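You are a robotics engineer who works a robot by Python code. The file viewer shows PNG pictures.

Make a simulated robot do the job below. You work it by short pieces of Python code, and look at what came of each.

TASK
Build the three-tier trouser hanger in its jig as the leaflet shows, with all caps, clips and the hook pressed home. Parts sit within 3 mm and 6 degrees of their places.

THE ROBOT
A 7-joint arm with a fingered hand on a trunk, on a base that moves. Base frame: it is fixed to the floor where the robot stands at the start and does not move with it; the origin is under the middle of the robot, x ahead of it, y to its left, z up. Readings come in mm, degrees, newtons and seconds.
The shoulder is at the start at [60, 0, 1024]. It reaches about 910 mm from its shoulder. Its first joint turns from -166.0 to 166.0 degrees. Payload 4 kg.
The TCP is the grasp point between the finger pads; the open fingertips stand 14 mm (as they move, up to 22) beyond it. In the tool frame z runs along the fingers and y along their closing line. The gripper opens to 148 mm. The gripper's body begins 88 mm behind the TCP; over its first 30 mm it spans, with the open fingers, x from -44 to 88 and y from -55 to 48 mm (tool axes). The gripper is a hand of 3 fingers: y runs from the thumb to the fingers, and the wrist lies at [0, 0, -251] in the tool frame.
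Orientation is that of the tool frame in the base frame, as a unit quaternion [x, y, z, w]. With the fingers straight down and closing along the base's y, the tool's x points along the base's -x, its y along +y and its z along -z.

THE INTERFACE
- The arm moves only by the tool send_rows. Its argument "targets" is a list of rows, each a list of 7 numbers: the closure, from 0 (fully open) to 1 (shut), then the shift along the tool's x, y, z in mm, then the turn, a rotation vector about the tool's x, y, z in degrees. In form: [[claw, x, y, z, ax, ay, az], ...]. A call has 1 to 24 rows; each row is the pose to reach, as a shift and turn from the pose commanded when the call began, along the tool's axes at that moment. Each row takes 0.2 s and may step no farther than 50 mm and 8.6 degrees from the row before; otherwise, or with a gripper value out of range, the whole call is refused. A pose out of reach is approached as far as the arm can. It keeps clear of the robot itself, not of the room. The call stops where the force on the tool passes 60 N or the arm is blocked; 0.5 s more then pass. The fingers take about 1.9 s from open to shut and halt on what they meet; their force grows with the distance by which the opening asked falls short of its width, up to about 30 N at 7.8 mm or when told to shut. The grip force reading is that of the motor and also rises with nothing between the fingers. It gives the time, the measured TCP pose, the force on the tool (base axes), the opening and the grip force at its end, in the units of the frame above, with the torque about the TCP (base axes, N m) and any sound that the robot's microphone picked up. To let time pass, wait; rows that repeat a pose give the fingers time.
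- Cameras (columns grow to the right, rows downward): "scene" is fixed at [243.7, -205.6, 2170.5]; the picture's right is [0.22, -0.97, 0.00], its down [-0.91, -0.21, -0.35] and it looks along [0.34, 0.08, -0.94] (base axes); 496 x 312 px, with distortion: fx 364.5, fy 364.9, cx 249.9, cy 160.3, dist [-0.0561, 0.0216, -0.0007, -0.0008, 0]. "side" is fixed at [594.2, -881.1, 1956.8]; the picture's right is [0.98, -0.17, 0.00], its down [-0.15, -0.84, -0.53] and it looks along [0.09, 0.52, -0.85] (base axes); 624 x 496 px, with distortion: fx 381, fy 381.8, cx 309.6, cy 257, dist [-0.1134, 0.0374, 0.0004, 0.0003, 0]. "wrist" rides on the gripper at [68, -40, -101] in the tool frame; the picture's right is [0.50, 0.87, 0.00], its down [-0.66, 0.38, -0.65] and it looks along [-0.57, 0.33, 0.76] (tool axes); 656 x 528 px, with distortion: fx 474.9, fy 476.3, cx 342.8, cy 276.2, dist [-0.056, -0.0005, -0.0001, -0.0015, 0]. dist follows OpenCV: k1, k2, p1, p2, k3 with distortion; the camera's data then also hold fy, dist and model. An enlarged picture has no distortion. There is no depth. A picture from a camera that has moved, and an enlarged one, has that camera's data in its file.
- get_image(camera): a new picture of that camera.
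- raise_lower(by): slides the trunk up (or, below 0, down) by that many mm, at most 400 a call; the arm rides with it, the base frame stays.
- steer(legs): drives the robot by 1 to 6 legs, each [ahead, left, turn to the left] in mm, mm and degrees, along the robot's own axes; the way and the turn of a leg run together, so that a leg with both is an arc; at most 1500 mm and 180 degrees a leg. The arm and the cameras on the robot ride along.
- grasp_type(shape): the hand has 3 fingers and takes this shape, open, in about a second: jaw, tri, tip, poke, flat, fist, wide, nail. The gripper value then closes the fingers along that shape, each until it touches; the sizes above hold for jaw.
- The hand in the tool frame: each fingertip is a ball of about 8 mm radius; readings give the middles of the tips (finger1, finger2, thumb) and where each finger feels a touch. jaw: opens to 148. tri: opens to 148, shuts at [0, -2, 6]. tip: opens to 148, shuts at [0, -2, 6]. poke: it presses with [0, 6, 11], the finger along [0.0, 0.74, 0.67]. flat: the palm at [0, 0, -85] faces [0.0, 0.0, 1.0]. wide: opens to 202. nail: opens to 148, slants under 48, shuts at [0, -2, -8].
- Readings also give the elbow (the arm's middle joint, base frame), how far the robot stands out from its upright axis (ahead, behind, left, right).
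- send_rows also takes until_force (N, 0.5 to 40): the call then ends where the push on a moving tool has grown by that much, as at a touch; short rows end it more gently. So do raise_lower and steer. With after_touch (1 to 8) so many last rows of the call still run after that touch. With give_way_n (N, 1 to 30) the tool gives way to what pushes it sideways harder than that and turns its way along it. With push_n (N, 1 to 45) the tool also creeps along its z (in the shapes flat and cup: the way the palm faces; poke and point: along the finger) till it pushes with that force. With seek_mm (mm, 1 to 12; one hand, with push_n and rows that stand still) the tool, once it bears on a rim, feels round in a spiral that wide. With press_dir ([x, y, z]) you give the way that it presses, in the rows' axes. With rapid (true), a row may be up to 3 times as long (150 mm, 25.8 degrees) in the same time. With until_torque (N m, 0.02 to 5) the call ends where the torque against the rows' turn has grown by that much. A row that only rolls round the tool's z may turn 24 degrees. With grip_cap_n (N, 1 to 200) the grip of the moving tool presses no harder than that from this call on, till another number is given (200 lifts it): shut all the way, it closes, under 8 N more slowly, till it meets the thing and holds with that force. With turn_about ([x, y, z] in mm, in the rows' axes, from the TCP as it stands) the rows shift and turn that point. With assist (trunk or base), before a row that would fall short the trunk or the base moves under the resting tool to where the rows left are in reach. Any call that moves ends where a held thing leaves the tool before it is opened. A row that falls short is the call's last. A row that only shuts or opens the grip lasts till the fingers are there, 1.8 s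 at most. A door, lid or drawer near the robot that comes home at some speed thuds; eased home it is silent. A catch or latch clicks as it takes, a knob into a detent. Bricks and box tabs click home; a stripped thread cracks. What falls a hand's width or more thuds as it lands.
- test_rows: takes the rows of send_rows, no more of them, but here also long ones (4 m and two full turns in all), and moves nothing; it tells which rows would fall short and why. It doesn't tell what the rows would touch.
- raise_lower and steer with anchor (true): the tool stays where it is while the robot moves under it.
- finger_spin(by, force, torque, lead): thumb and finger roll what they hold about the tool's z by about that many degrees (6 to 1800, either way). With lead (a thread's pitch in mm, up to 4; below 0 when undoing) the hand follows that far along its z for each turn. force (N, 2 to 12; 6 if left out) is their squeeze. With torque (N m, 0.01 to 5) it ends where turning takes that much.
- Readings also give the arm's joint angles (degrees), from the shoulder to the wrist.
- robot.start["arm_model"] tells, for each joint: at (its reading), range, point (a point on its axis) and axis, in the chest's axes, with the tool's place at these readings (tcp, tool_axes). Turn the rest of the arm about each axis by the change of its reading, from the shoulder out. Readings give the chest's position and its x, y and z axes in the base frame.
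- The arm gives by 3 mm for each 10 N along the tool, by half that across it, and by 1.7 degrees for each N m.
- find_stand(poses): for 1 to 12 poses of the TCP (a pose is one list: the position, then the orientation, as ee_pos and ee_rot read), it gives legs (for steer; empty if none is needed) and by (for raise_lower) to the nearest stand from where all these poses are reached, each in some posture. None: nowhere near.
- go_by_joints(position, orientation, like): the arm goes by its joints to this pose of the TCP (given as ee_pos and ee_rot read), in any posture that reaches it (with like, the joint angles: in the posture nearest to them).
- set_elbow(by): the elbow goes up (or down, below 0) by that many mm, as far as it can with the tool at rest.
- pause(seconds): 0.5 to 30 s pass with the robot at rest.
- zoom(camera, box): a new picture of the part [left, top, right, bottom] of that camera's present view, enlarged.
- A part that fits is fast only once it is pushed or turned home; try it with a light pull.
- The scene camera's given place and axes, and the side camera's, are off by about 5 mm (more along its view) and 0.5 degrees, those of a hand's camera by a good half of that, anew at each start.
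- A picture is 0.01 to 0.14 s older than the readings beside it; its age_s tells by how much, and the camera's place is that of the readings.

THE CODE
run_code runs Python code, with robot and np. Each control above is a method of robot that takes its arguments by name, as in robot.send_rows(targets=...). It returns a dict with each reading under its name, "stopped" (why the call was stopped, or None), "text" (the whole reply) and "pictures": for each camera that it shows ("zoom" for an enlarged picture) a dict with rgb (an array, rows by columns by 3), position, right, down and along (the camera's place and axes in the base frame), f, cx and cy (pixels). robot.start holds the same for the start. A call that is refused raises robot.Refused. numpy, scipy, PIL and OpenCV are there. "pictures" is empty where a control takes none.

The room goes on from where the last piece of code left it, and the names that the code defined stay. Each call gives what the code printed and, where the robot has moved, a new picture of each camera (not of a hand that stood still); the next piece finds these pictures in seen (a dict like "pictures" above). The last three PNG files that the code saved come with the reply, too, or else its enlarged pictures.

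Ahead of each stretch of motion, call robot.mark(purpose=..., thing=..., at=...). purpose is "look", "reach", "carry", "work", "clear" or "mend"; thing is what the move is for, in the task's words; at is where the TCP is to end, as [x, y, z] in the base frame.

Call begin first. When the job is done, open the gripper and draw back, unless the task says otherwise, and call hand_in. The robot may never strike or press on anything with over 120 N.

Request:
begin()

```text
The code runs in /workdir/runs/start0.
time: 0.0
ee_pos: [296.1, -180.4, 1118.4]
ee_rot: [-0.001, 1.0, 0.0, 0.0]
ft_force: [0.0, -0.3, 0.2]
wrist_torque: [-0.03, 0.0, -0.03]
width: 148.0
grasp_force: 0.1
shape: jaw
fingertips: [[71.2, 41.1, 5.7], [-71.3, 41.2, 6.0], [0.3, -81.9, 6.2]]
joint angles: [3.1, -12.8, -28.0, 106.1, -6.0, 85.3, -120.1]
elbow: [18.5, -13.9, 1358.1]
trunk travel left (down, up): [-459.0, 131.0]
robot x, y, heading: [1.0, 1.3, -0.2]
stands out: [378.0, 285.0, 326.0, 272.0]
chest position: [0.7, 0.4, 1024.4]
chest axes: [[1.0, 0.0, 0.0], [0.0, 1.0, 0.0], [0.0, 0.0, 1.0]]
at 0 s; pictures: scene, wrist, side
```

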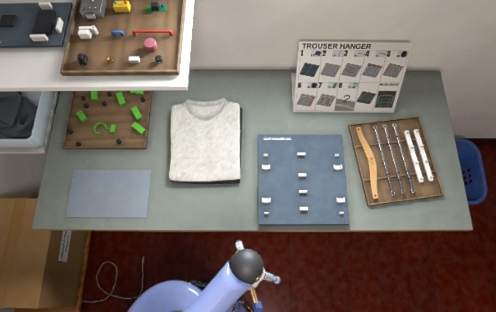

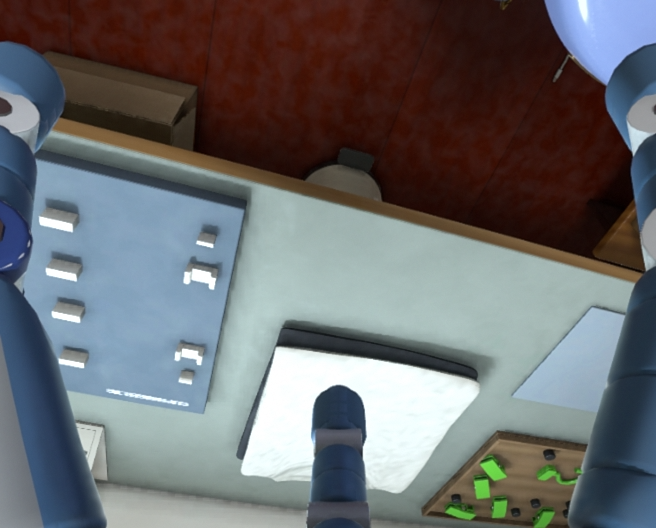

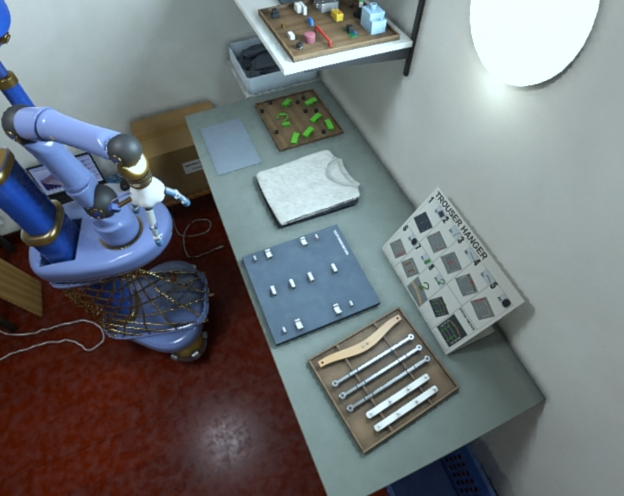

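```python
import numpy as np, cv2
from PIL import Image
print(robot.start.keys())
print(robot.start['arm_model'])
def Z(cam, box, name):
    r = robot.zoom(camera=cam, box=box)
    p = r['pictures']['zoom']
    Image.fromarray(p['rgb']).save(name)
    print(name, p['rgb'].shape, {k:v for k,v in p.items() if k!='rgb'})
    return p
p1=Z('scene',[288,36,414,118],'leaf1.png')
p2=Z('side',[378,182,530,358],'leaf2.png')
```

```text
dict_keys(['stopped', 'text', 'time', 'ee_pos', 'ee_rot', 'ft_force', 'wrist_torque', 'width', 'grasp_force', 'shape', 'fingertips', 'joint angles', 'elbow', 'trunk travel left (down, up)', 'robot x, y, heading', 'stands out', 'chest position', 'chest axes', 'pictures', 'arm_model'])
{'at': [3.14, -12.84, -28.01, 106.14, -6.01, 85.27, -120.05], 'range': [[-164.0, 164.0], [-84.0, 118.0], [-147.0, 147.0], [2.0, 147.0], [-164.0, 164.0], [-115.0, 115.0], [-172.0, 172.0]], 'point': [[60.0, 0.0, -161.7], [60.0, 0.0, 0.2], [37.6, 1.2, 98.6], [15.8, -14.8, 335.5], [105.7, -71.3, 363.2], [295.4, -181.0, 345.0], [295.4, -181.0, 275.0]], 'axis': [[0.0, 0.0, -1.0], [0.0547, 0.9985, 0.0], [-0.2219, 0.0121, 0.975], [0.5056, 0.8564, 0.1044], [0.8626, -0.4991, -0.0826], [0.5008, 0.8655, 0.0001], [-0.0001, 0.0001, -1.0]], 'slides': [False, False, False, False, False, False, False], 'tcp': [295.4, -181.0, 94.3], 'tool_axes': [[-1.0, 0.0, 0.0001], [0.0, 1.0, 0.0001], [-0.0001, 0.0001, -1.0]]}
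leaf1.png (312, 496, 3) {'position': array([ 243.7, -205.6, 2170.5]), 'right': array([ 0.2241, -0.9746,  0.    ]), 'down': array([-0.9136, -0.2101, -0.3481]), 'along': array([ 0.3393,  0.078 , -0.9375]), 'f': 1354.7, 'cx': -133.2, 'cy': 468.9, 'age_s': 0.018}
leaf2.png (497, 624, 3) {'position': array([ 594.2, -881.1, 1956.8]), 'right': array([ 0.9846, -0.1747,  0.    ]), 'down': array([-0.1487, -0.838 , -0.525 ]), 'along': array([ 0.0917,  0.5169, -0.8511]), 'f': 1033.3, 'cx': -93.1, 'cy': 211.5, 'age_s': 0.04}
at 0 s; pictures: leaf1.png, leaf2.png
```

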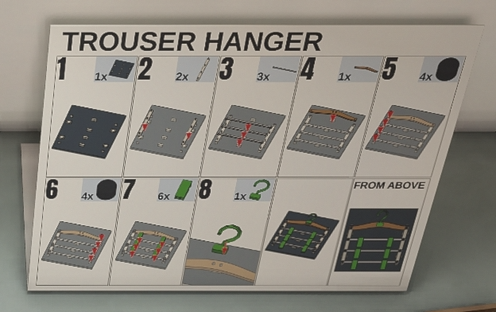

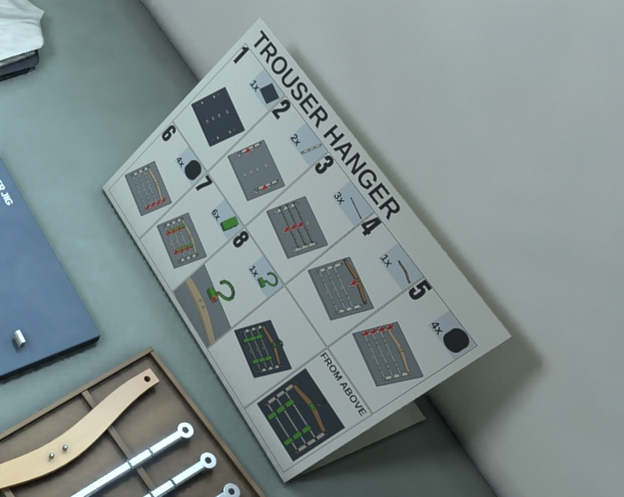

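```python
def Zs(cam, box, name=None, up=2):
    r = robot.zoom(camera=cam, box=box)
    p = r['pictures']['zoom']
    if name:
        im=Image.fromarray(p['rgb'])
        im=im.resize((im.width*up,im.height*up),Image.BICUBIC)
        im.save(name)
    return p
p=Zs('scene',[296,48,356,86],'a.png')
p=Zs('scene',[346,48,406,86],'b.png')
p=Zs('scene',[292,78,352,116],'c.png')
```

```text
at 0 s; pictures: a.png, b.png, c.png
```

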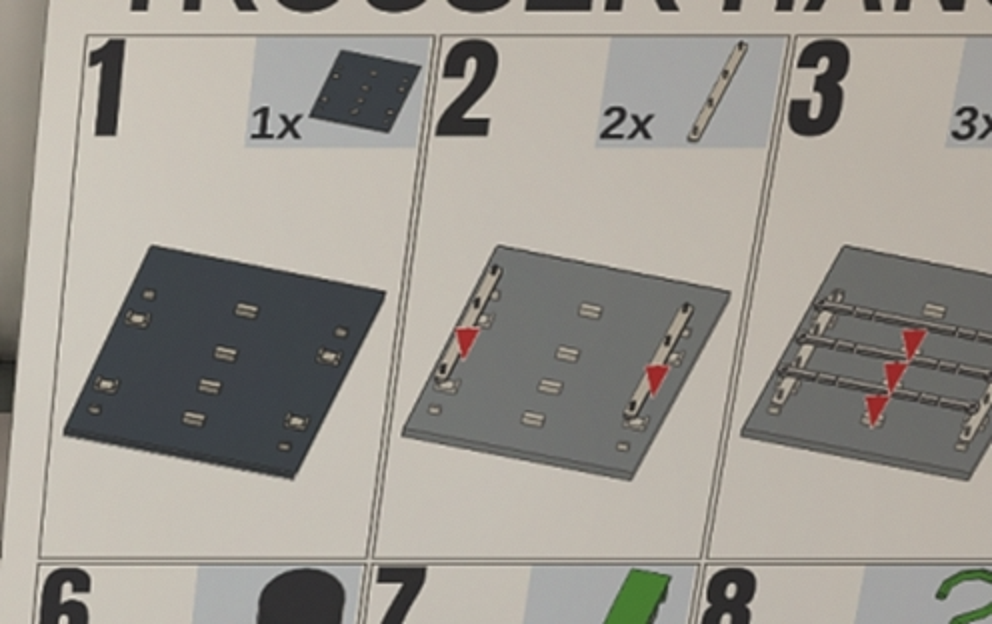

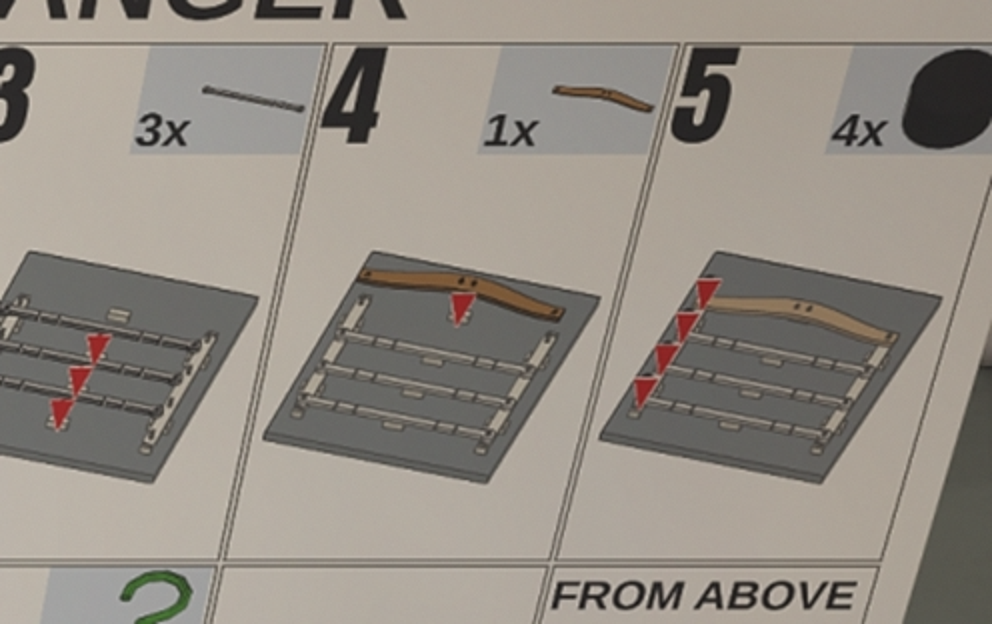

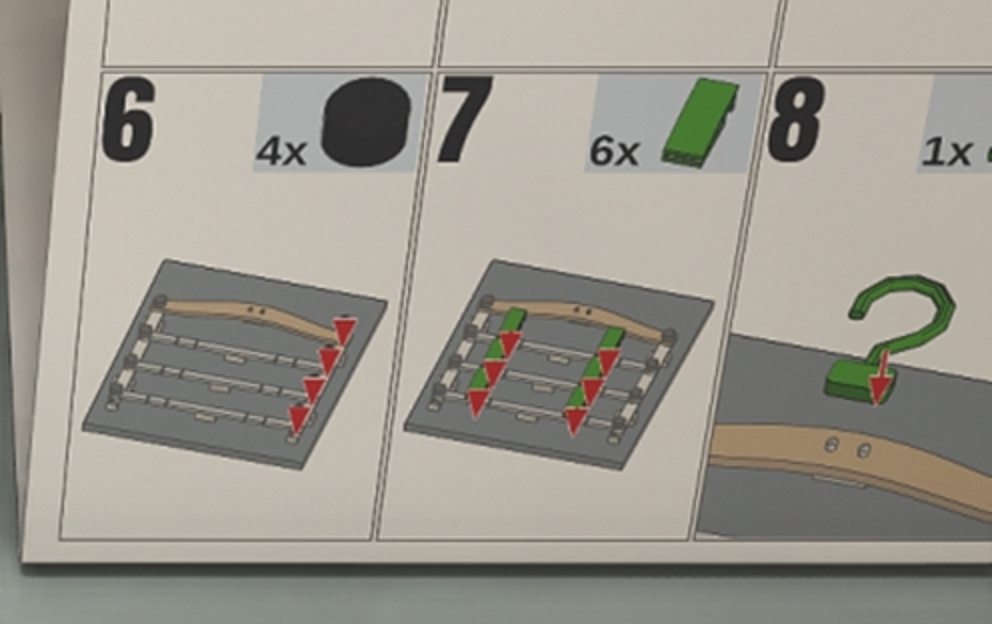

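```python
p=Zs('scene',[345,78,405,116],'a.png')
p=Zs('side',[415,285,495,355],'b.png')
p=Zs('side',[385,230,465,300],'c.png')
```

```text
at 0 s; pictures: a.png, b.png, c.png
```

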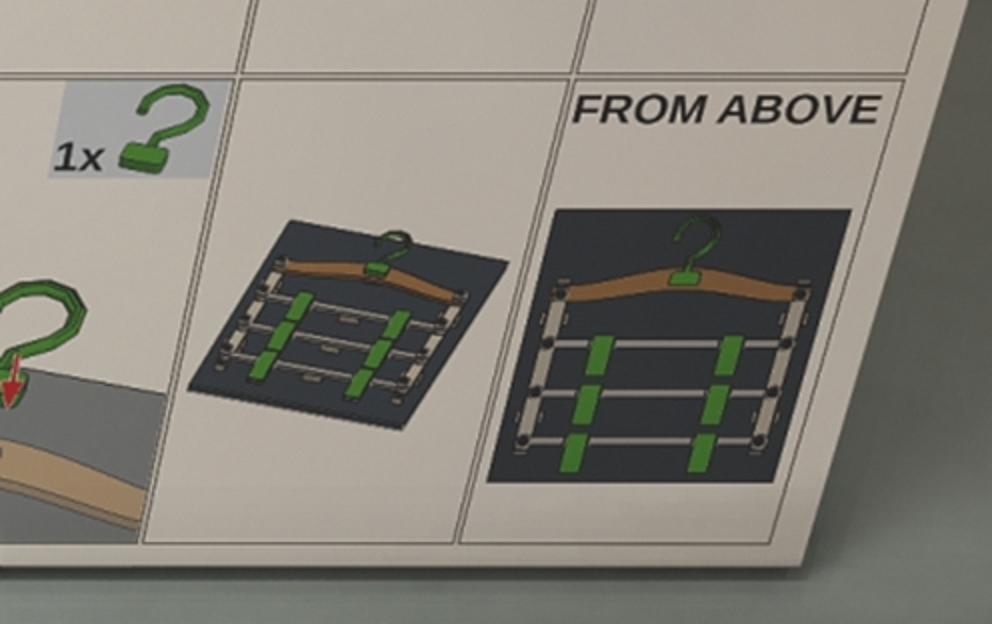

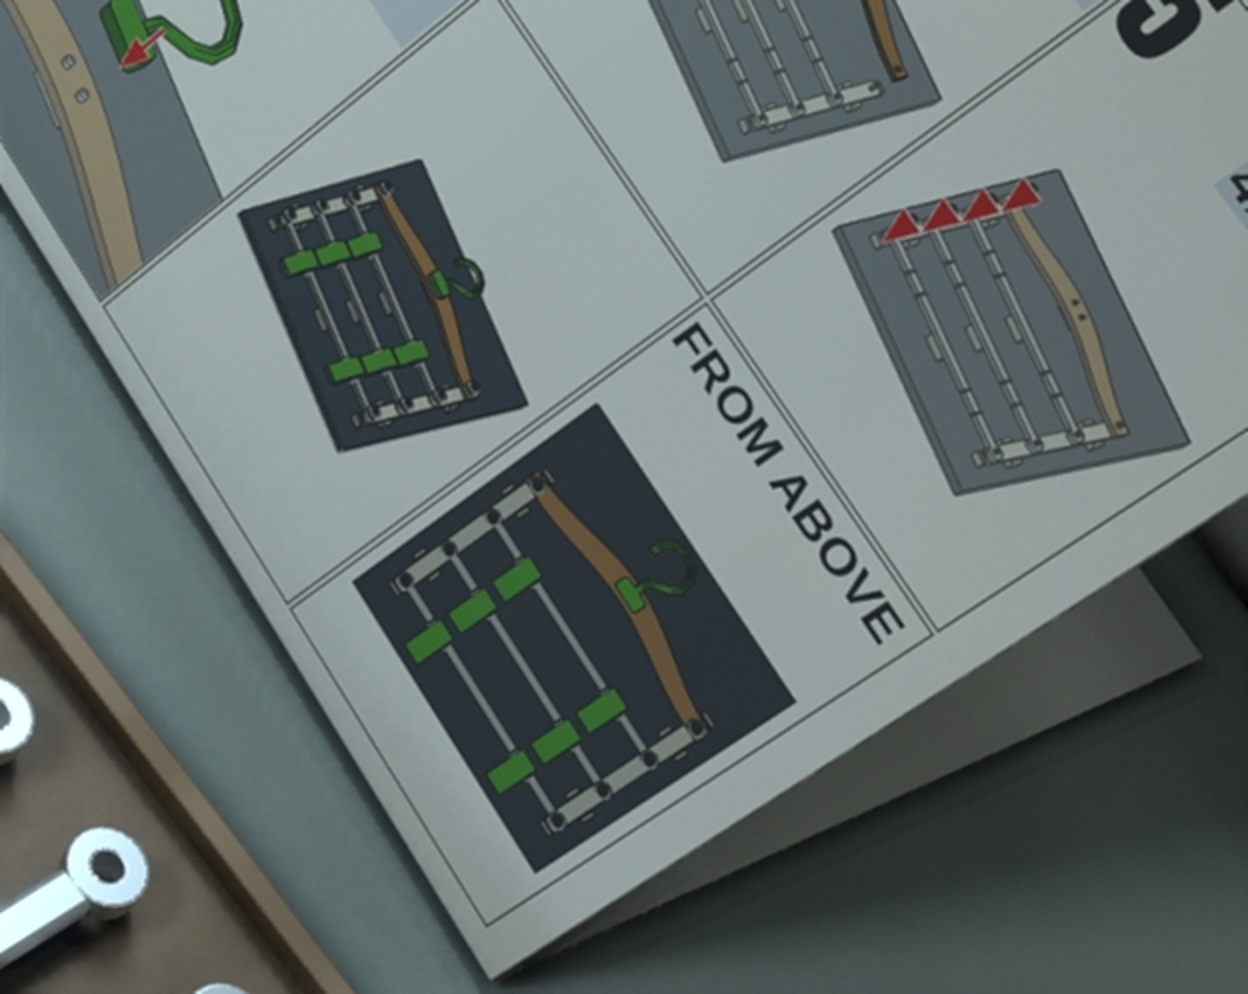

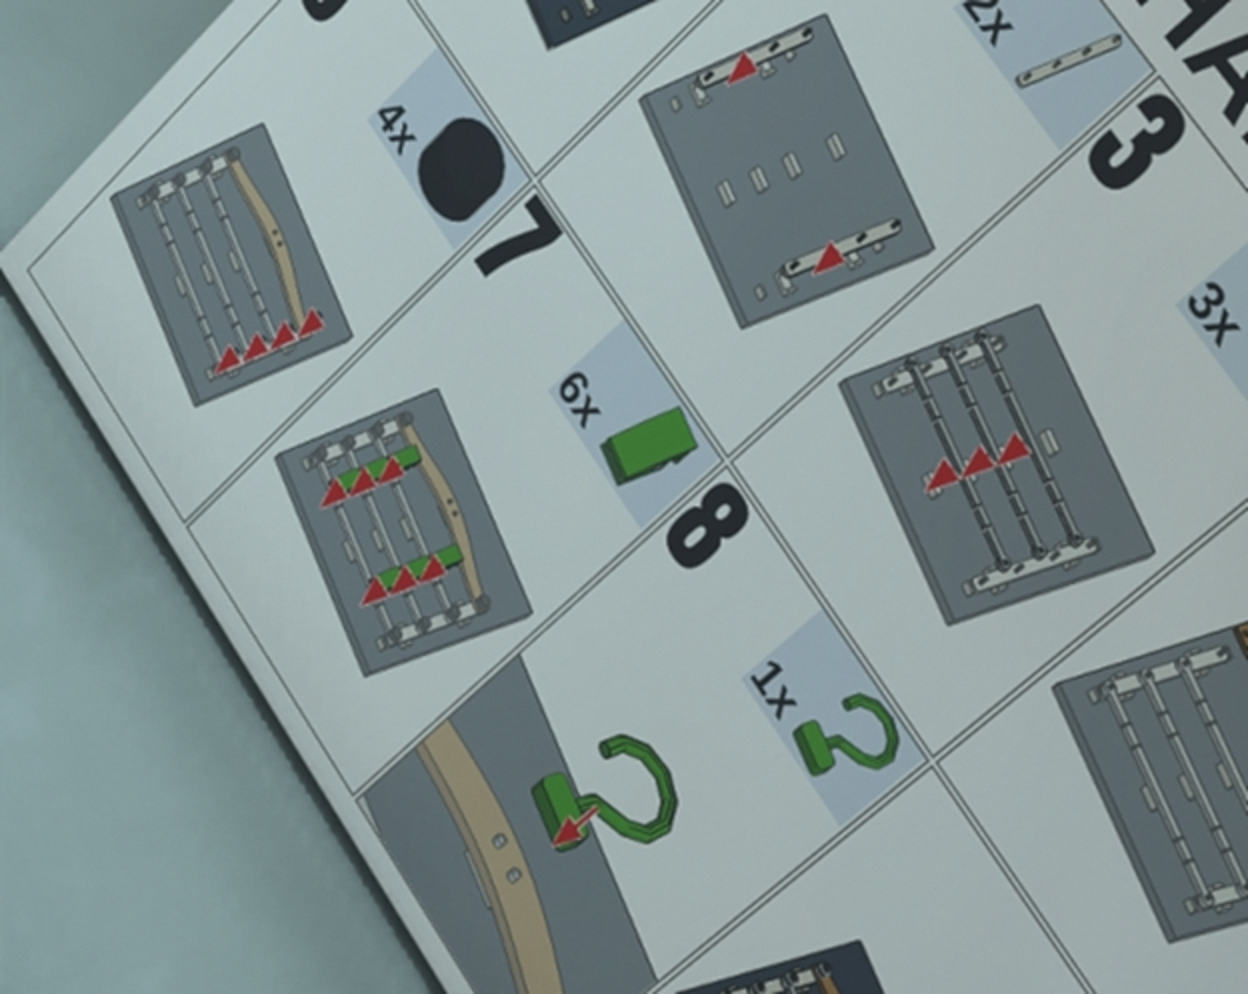

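```python
p=Zs('scene',[245,125,365,230],'a.png')
p=Zs('scene',[340,112,450,212],'b.png')
p=Zs('scene',[55,82,165,156],'c.png')
```

```text
at 0 s; pictures: a.png, b.png, c.png
```

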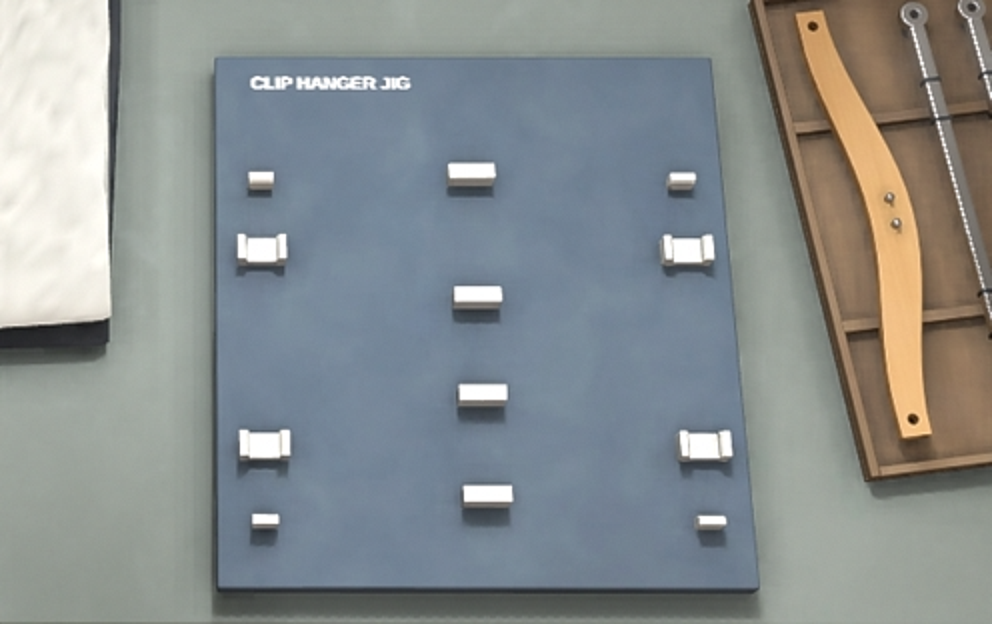

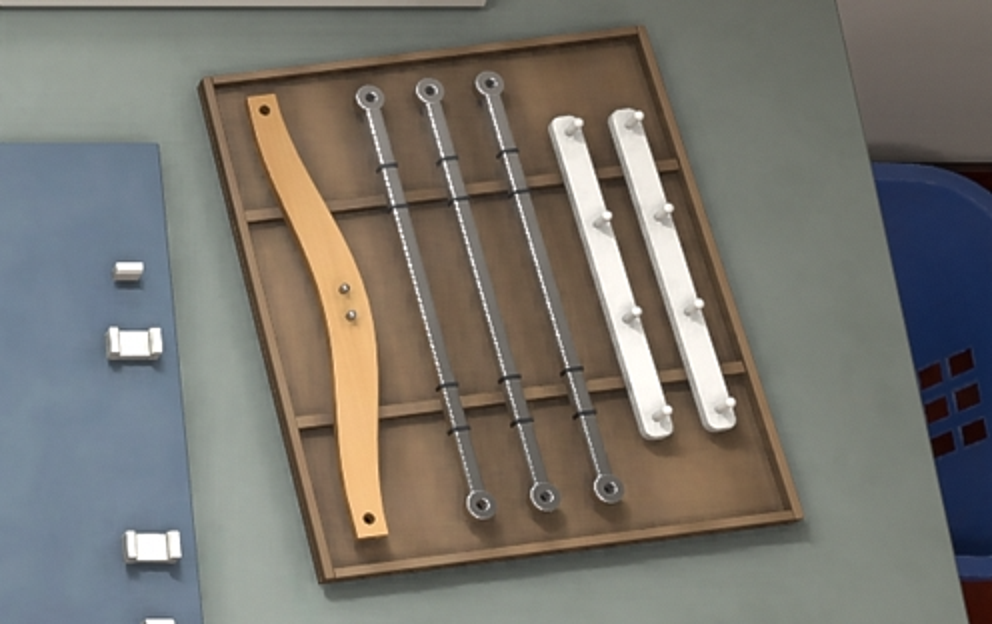

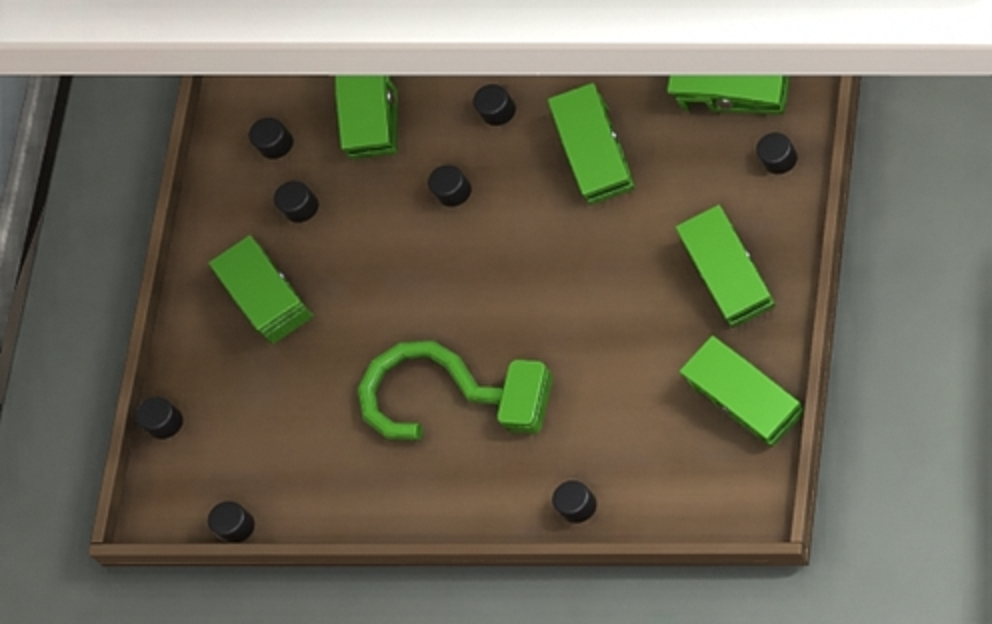

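```python
p=Zs('side',[235,218,390,350],'a.png')
p=Zs('side',[300,305,465,455],'b.png')
p=Zs('side',[248,82,350,158],'c.png')
```

```text
at 0 s; pictures: a.png, b.png, c.png
```

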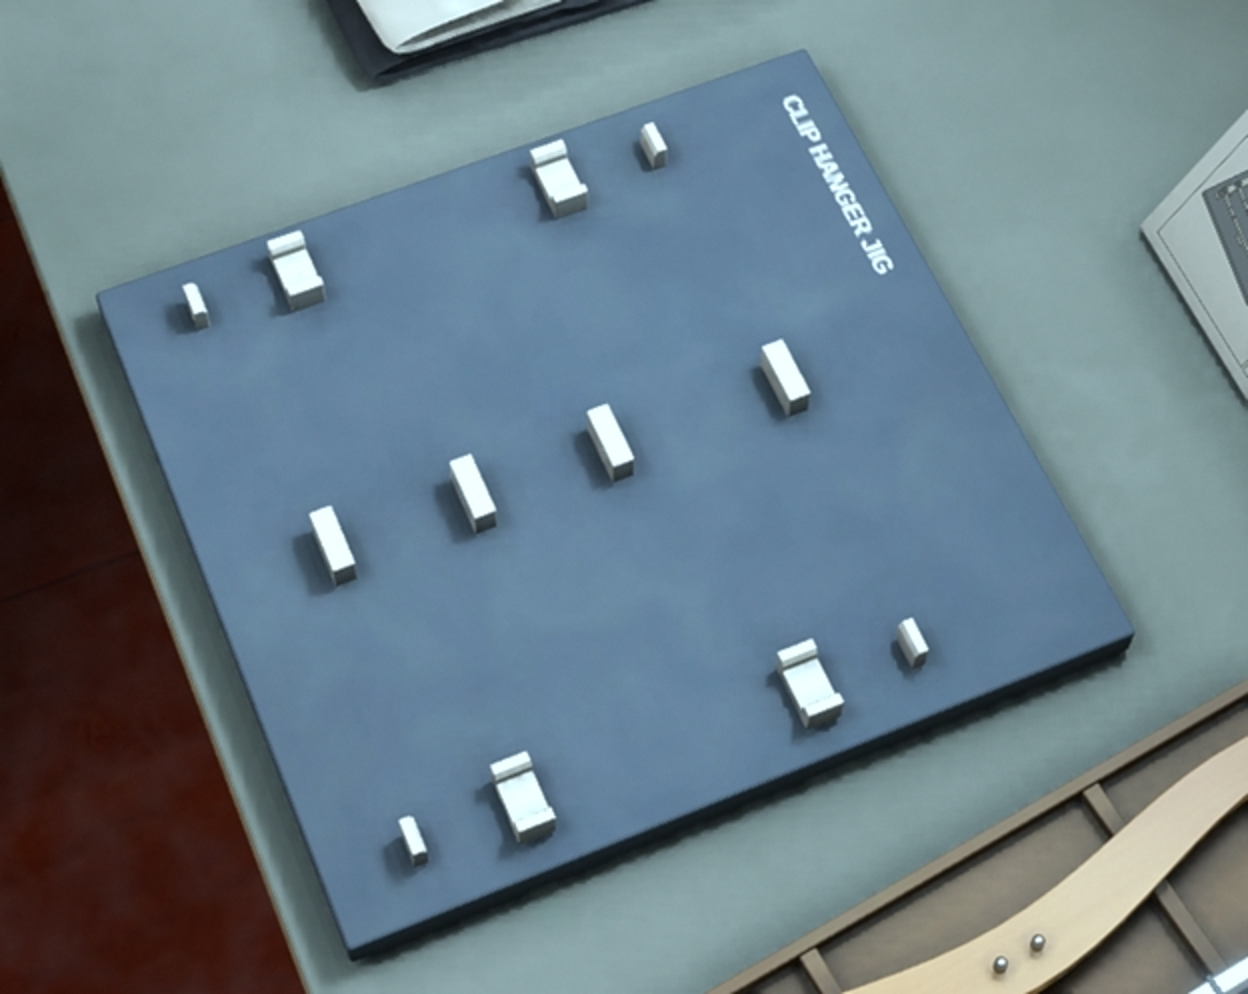

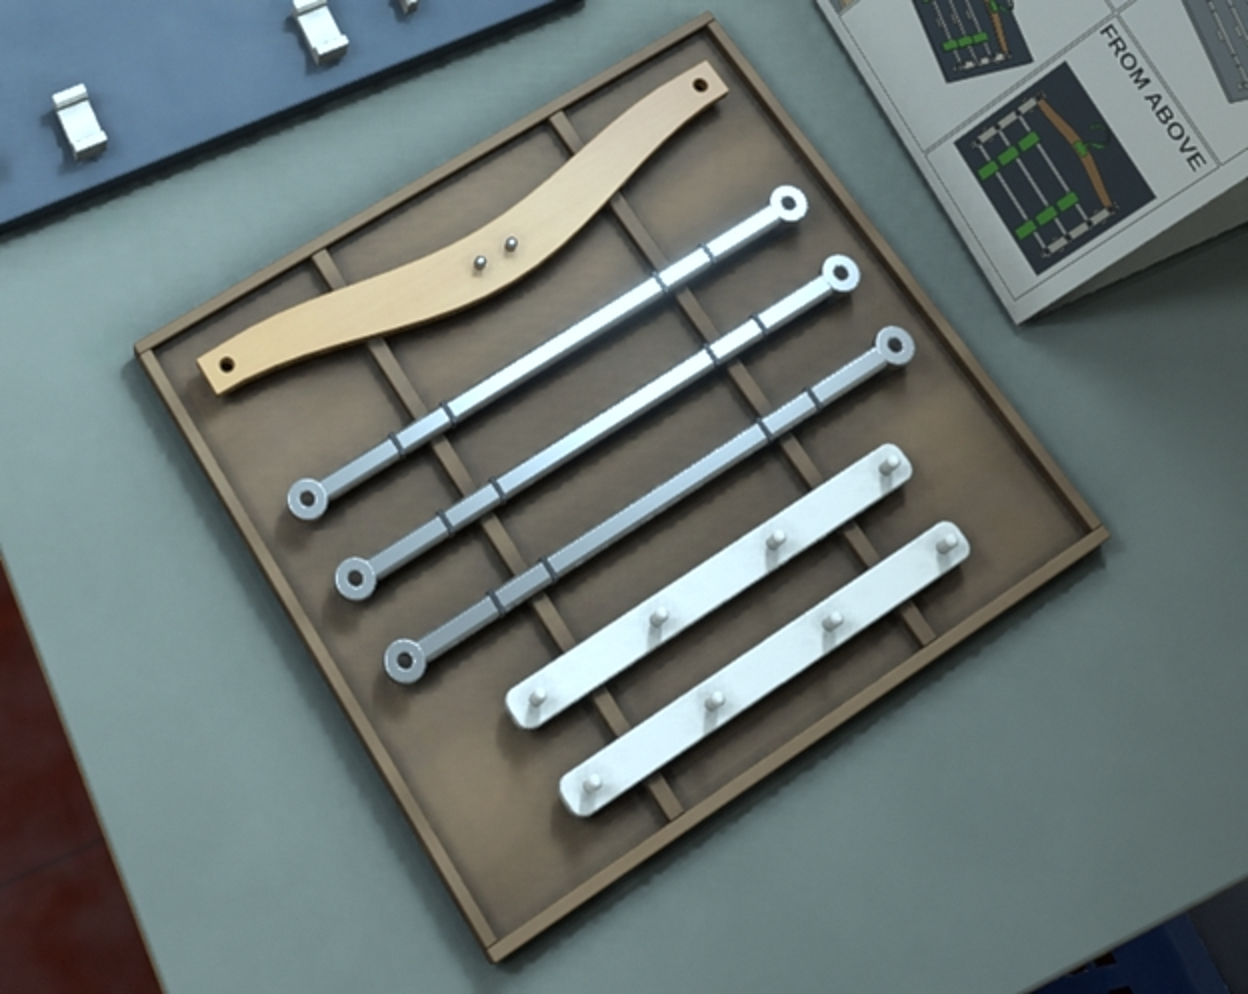

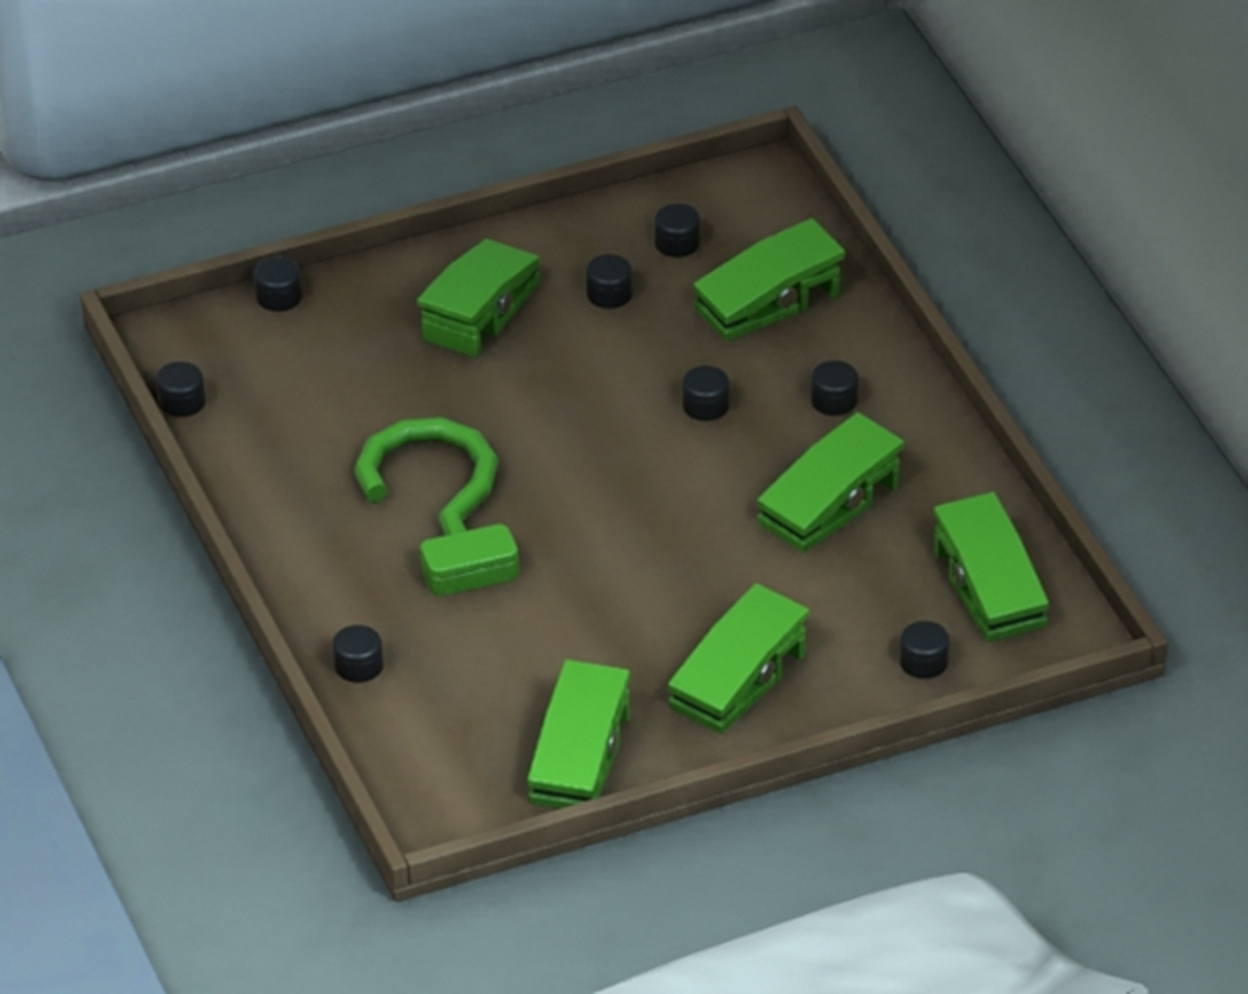

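```python
import pickle, time
from scipy.spatial.transform import Rotation as Rot
from scipy.optimize import least_squares
np.set_printoptions(precision=2, suppress=True, linewidth=160)
SZ={'scene':(496,312),'side':(624,496),'wrist':(656,528)}
F0={'scene':364.5,'side':381.0,'wrist':474.9}
class Pic:
    def __init__(s,p=None):
        if p is None: return
        s.rgb=p['rgb']; s.pos=np.array(p['position'],float)
        R=np.array([p['right'],p['down'],p['along']],float).T
        U,_,Vt=np.linalg.svd(R); s.R=U@Vt
        s.f=p['f']; s.cx=p['cx']; s.cy=p['cy']
def zoom(cam,box):
    r=robot.zoom(camera=cam,box=[int(round(b)) for b in box])
    P=Pic(r['pictures']['zoom']); P.cam=cam
    P.reading={k:v for k,v in r.items() if k not in('pictures','text')}
    return P
def mosaic(cam,box,k=6.0,navg=1):
    W,H=SZ[cam]; w,h=int(W/k),int(H/k)
    l,t,r,b=box
    xs=np.linspace(l,max(l,r-w),int(np.ceil(max(0,r-l-w)/(w*0.88)))+1); ys=np.linspace(t,max(t,b-h),int(np.ceil(max(0,b-t-h)/(h*0.88)))+1)
    Ps=[zoom(cam,[x,y,x+w,y+h]) for x in xs for y in ys for _ in range(navg)]
    f=F0[cam]*k
    lo=np.min([[(-P.cx)/P.f*f,(-P.cy)/P.f*f] for P in Ps],0); hi=np.max([[(W-1-P.cx)/P.f*f,(H-1-P.cy)/P.f*f] for P in Ps],0)
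    M=Pic(); M.cam=cam; M.pos=Ps[0].pos; M.R=Ps[0].R; M.f=f; M.cx=-np.floor(lo[0]); M.cy=-np.floor(lo[1]); M.reading=Ps[0].reading
    OW,OH=int(hi[0]+M.cx),int(hi[1]+M.cy)
    acc=np.zeros((OH,OW,3),np.float32); wt=np.zeros((OH,OW),np.float32)
    for P in Ps:
        s=f/P.f; A=np.array([[s,0,M.cx-s*P.cx],[0,s,M.cy-s*P.cy]])
        hh,ww=P.rgb.shape[:2]
        wy=np.minimum(np.arange(hh),np.arange(hh)[::-1]).clip(0,30); wx=np.minimum(np.arange(ww),np.arange(ww)[::-1]).clip(0,30)
        w0=np.outer(wy,wx).astype(np.float32)
        wi=cv2.warpAffine(w0,A,(OW,OH))
        acc+=cv2.warpAffine(P.rgb.astype(np.float32),A,(OW,OH),flags=cv2.INTER_CUBIC,borderMode=cv2.BORDER_REPLICATE)*wi[...,None]; wt+=wi
    M.rgb=(acc/np.maximum(wt,1e-6)[...,None]).clip(0,255).astype(np.uint8)
    return M
t=time.time()
SC=mosaic('scene',[30,30,480,240]); SD=mosaic('side',[180,0,540,496])
print(time.time()-t, SC.rgb.shape, SD.rgb.shape, SC.reading)
Image.fromarray(SC.rgb).resize((SC.rgb.shape[1]//2,SC.rgb.shape[0]//2)).save('a.png')
Image.fromarray(SD.rgb).resize((SD.rgb.shape[1]//2,SD.rgb.shape[0]//2)).save('b.png')
```

```text
68.03791928291321 (1291, 2766, 3) (3199, 2344, 3) {'stopped': None, '5.77 times; it has an f, cx and cy of its own': ''}
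at 0 s; pictures: a.png, b.png
```

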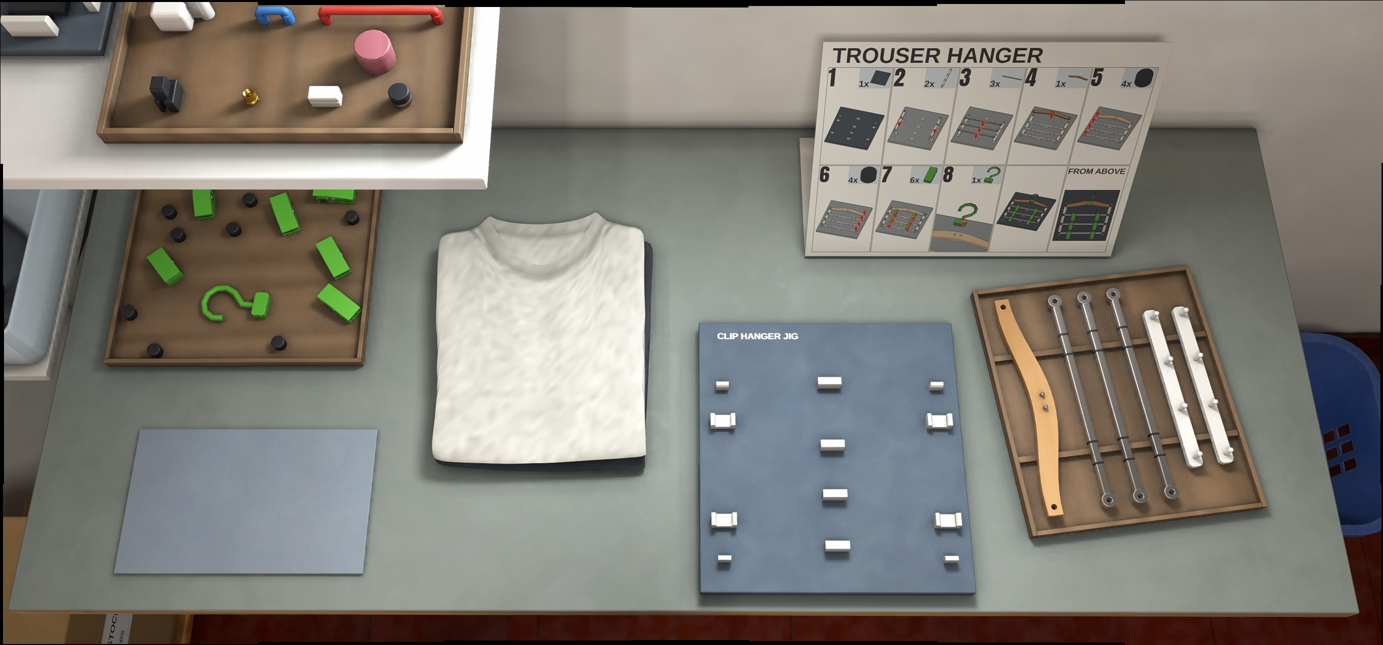

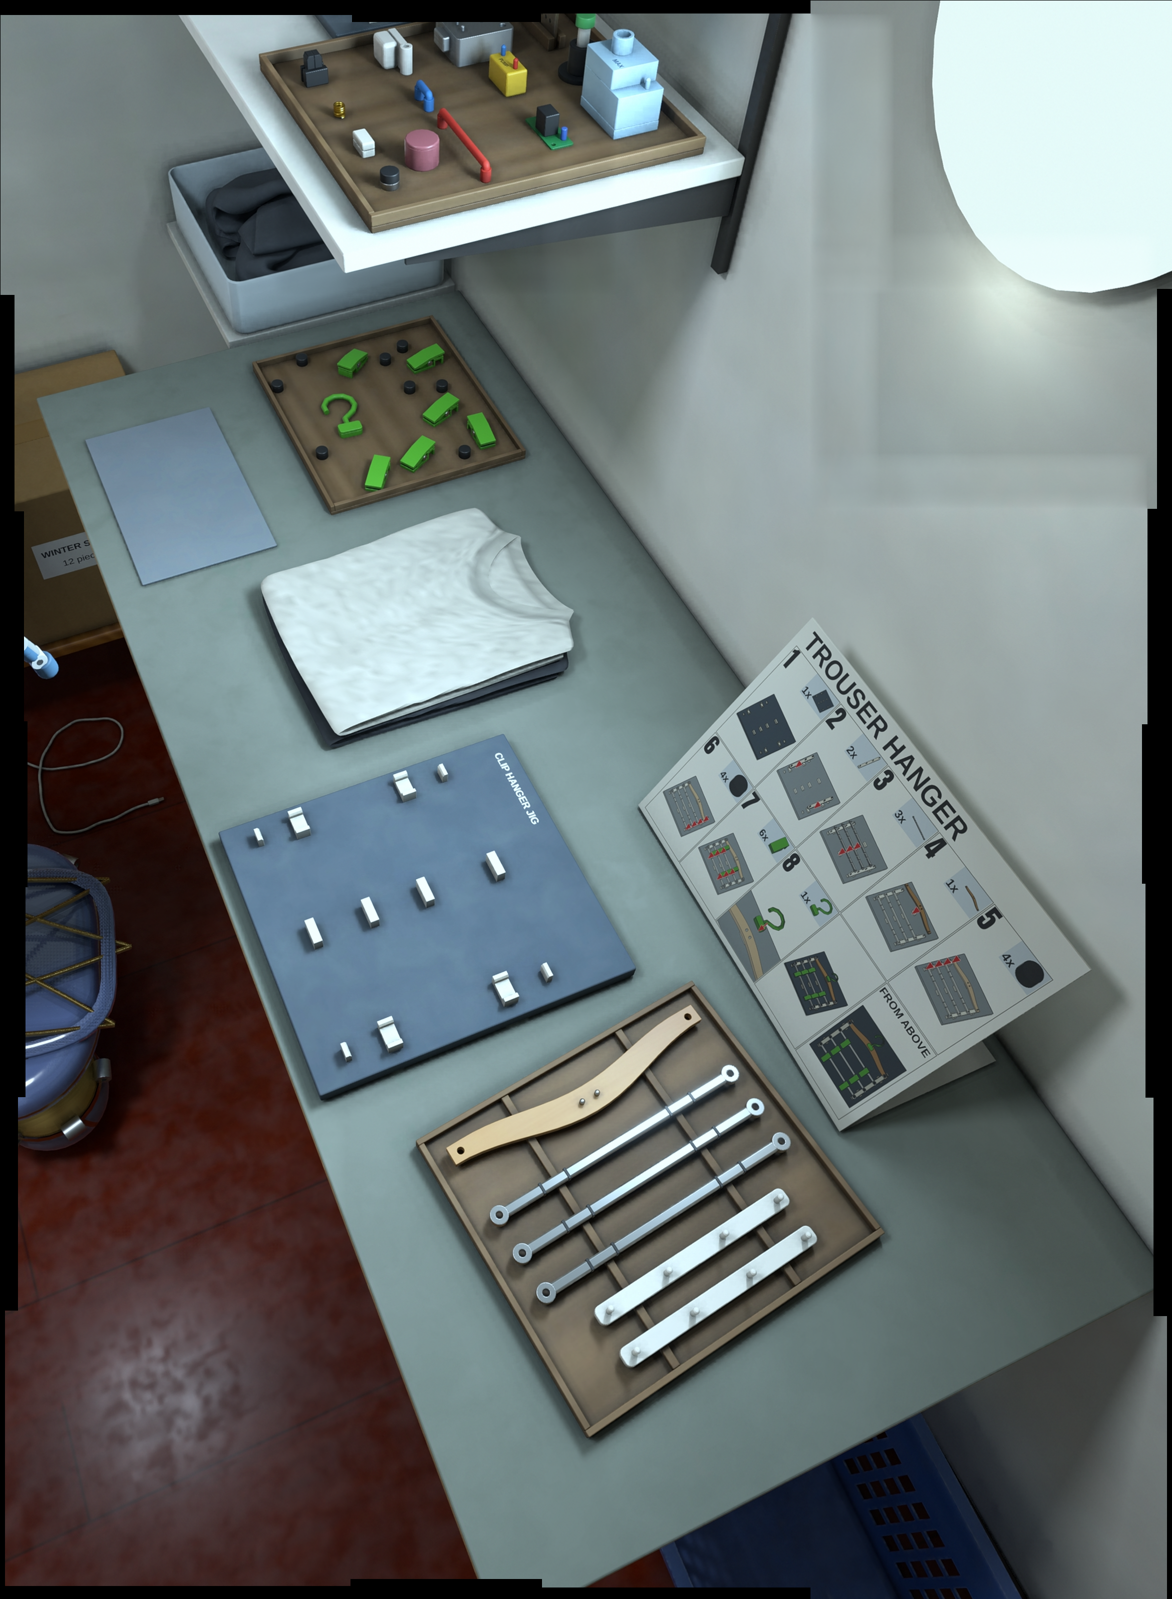

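```python
W0=mosaic('wrist',[0,100,656,528],k=4.0)
print(W0.rgb.shape, W0.pos, W0.R, W0.f,W0.cx,W0.cy)
Image.fromarray(W0.rgb).resize((W0.rgb.shape[1]//2,W0.rgb.shape[0]//2)).save('a.png')
def ray(P,uv):
    d=P.R@np.array([(uv[0]-P.cx)/P.f,(uv[1]-P.cy)/P.f,1.0]); return d/np.linalg.norm(d)
def proj(P,X):
    c=(np.asarray(X,float)-P.pos)@P.R
    return np.stack([c[...,0]/c[...,2]*P.f+P.cx,c[...,1]/c[...,2]*P.f+P.cy],-1)
def onz(P,uv,z):
    d=ray(P,uv); return P.pos+d*(z-P.pos[2])/d[2]
def tri(obs):
    A=np.zeros((3,3));b=np.zeros(3)
    for P,uv in obs:
        d=ray(P,uv);M=np.eye(3)-np.outer(d,d);A+=M;b+=M@P.pos
    X=np.linalg.solve(A,b)
    e=[np.linalg.norm(np.cross(X-P.pos,ray(P,uv))) for P,uv in obs]
    return X,np.array(e)
pts={'jigFL':((699,323),(504,735)),'jigFR':((951,323),(634,969)),'jigNR':((975,593),(322,1093)),'jigNL':((700,592),(220,832)),
'matFL':((140,430),(210,408)),'matFR':((377,430),(276,545)),'matNR':((363,574),(142,584)),'matNL':((115,573),(85,439)),
'yokeF':((1003,307),(688,1017)),'yokeN':((1054,507),(461,1150)),'bar3N':((1171,492),(546,1292)),'bar3F':((1113,294),(781,1141)),
'shelf':((486,179),(346,263)),'leafTL':((823,42),(812,618)),'leafTR':((1172,42),(1090,968)),'leafBL':((806,255),(639,806)),'leafBR':((1111,255),(841,1129)),
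'hookblk':((261,303),(350,427)),'tabNL':((9,609),(37,399)),'tabFR':((1256,128),(1160,1285))}
for k,(a,b) in pts.items():
    print(k,*tri([(SC,np.array(a)*2+.5),(SD,np.array(b)*2+.5)]))
```

```text
(1792, 2753, 3) [ 229.1 -221.8 1218.9] [[-0.5   0.65  0.57]
 [ 0.87  0.38  0.33]
 [-0.    0.65 -0.76]] 1899.6 1438.0 737.0
jigFL [ 829.92 -103.21  864.8 ] [1.47 1.47]
jigFR [ 899.83 -424.29  869.15] [0.22 0.22]
jigNR [ 559.66 -500.19  866.62] [3.2 3.2]
jigNL [ 486.77 -180.23  865.33] [2.42 2.42]
matFL [531.5  558.45 855.67] [3.58 3.58]
matFR [597.58 264.14 855.98] [2.19 2.19]
matNR [417.9  221.56 858.68] [2.32 2.32]
matNL [351.93 511.31 864.59] [2.93 2.93]
yokeF [ 937.75 -486.81  871.46] [0.74 0.74]
yokeN [ 683.9  -579.96  871.65] [2. 2.]
bar3N [ 734.49 -717.97  872.28] [1.58 1.58]
bar3F [ 987.3  -624.75  873.86] [0.48 0.48]
shelf [ 693.83   61.97 1367.95] [0.71 0.71]
leafTL [1109.6  -186.54 1104.93] [0.15 0.15]
leafTR [1198.8  -588.15 1107.52] [0.64 0.64]
leafBL [ 963.98 -221.75  855.12] [0.66 0.66]
leafBR [1052.6  -620.96  861.49] [0.92 0.92]
hookblk [726.96 462.48 871.51] [2.15 2.15]
tabNL [283.17 620.92 858.21] [2.59 2.59]
tabFR [1295.76 -804.71  856.28] [6.01 6.01]
at 0 s; pictures: a.png
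```

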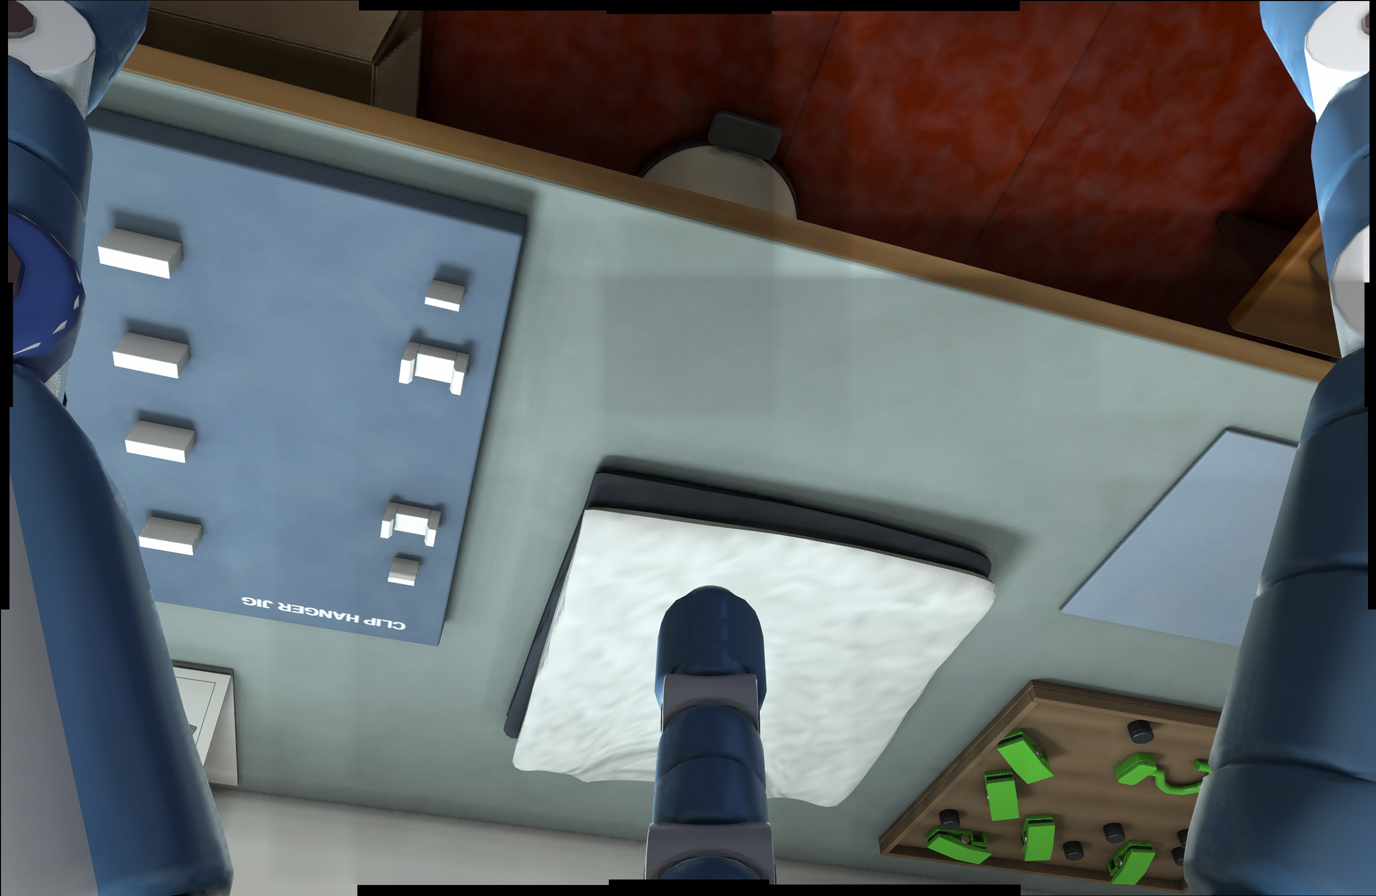

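```python
p=Zs('side',[0,80,260,380],'a.png')
p=Zs('side',[105,140,205,250],'b.png')
p=Zs('scene',[110,200,320,312],'c.png')
r=robot.find_stand(poses=[[900,-740,880,0,1,0,0],[650,-165,890,0,1,0,0]]); print(r['text'])
r=robot.find_stand(poses=[[800,600,870,0,1,0,0],[900,380,870,0,1,0,0]]); print(r['text'])
r=robot.find_stand(poses=[[800,600,870,0,1,0,0],[710,-440,900,0,1,0,0]]); print(r['text'])
```

```text
legs: [[450.0, -450.0, 0.0]]
by: 100.0
legs: [[375.0, 225.0, 0.0]]
by: 100.0
legs: [[375.0, 75.0, 0.0], [0.0, 0.0, 15.0]]
by: 100.0
at 0 s; pictures: scene, wrist, side, a.png, b.png, c.png
```

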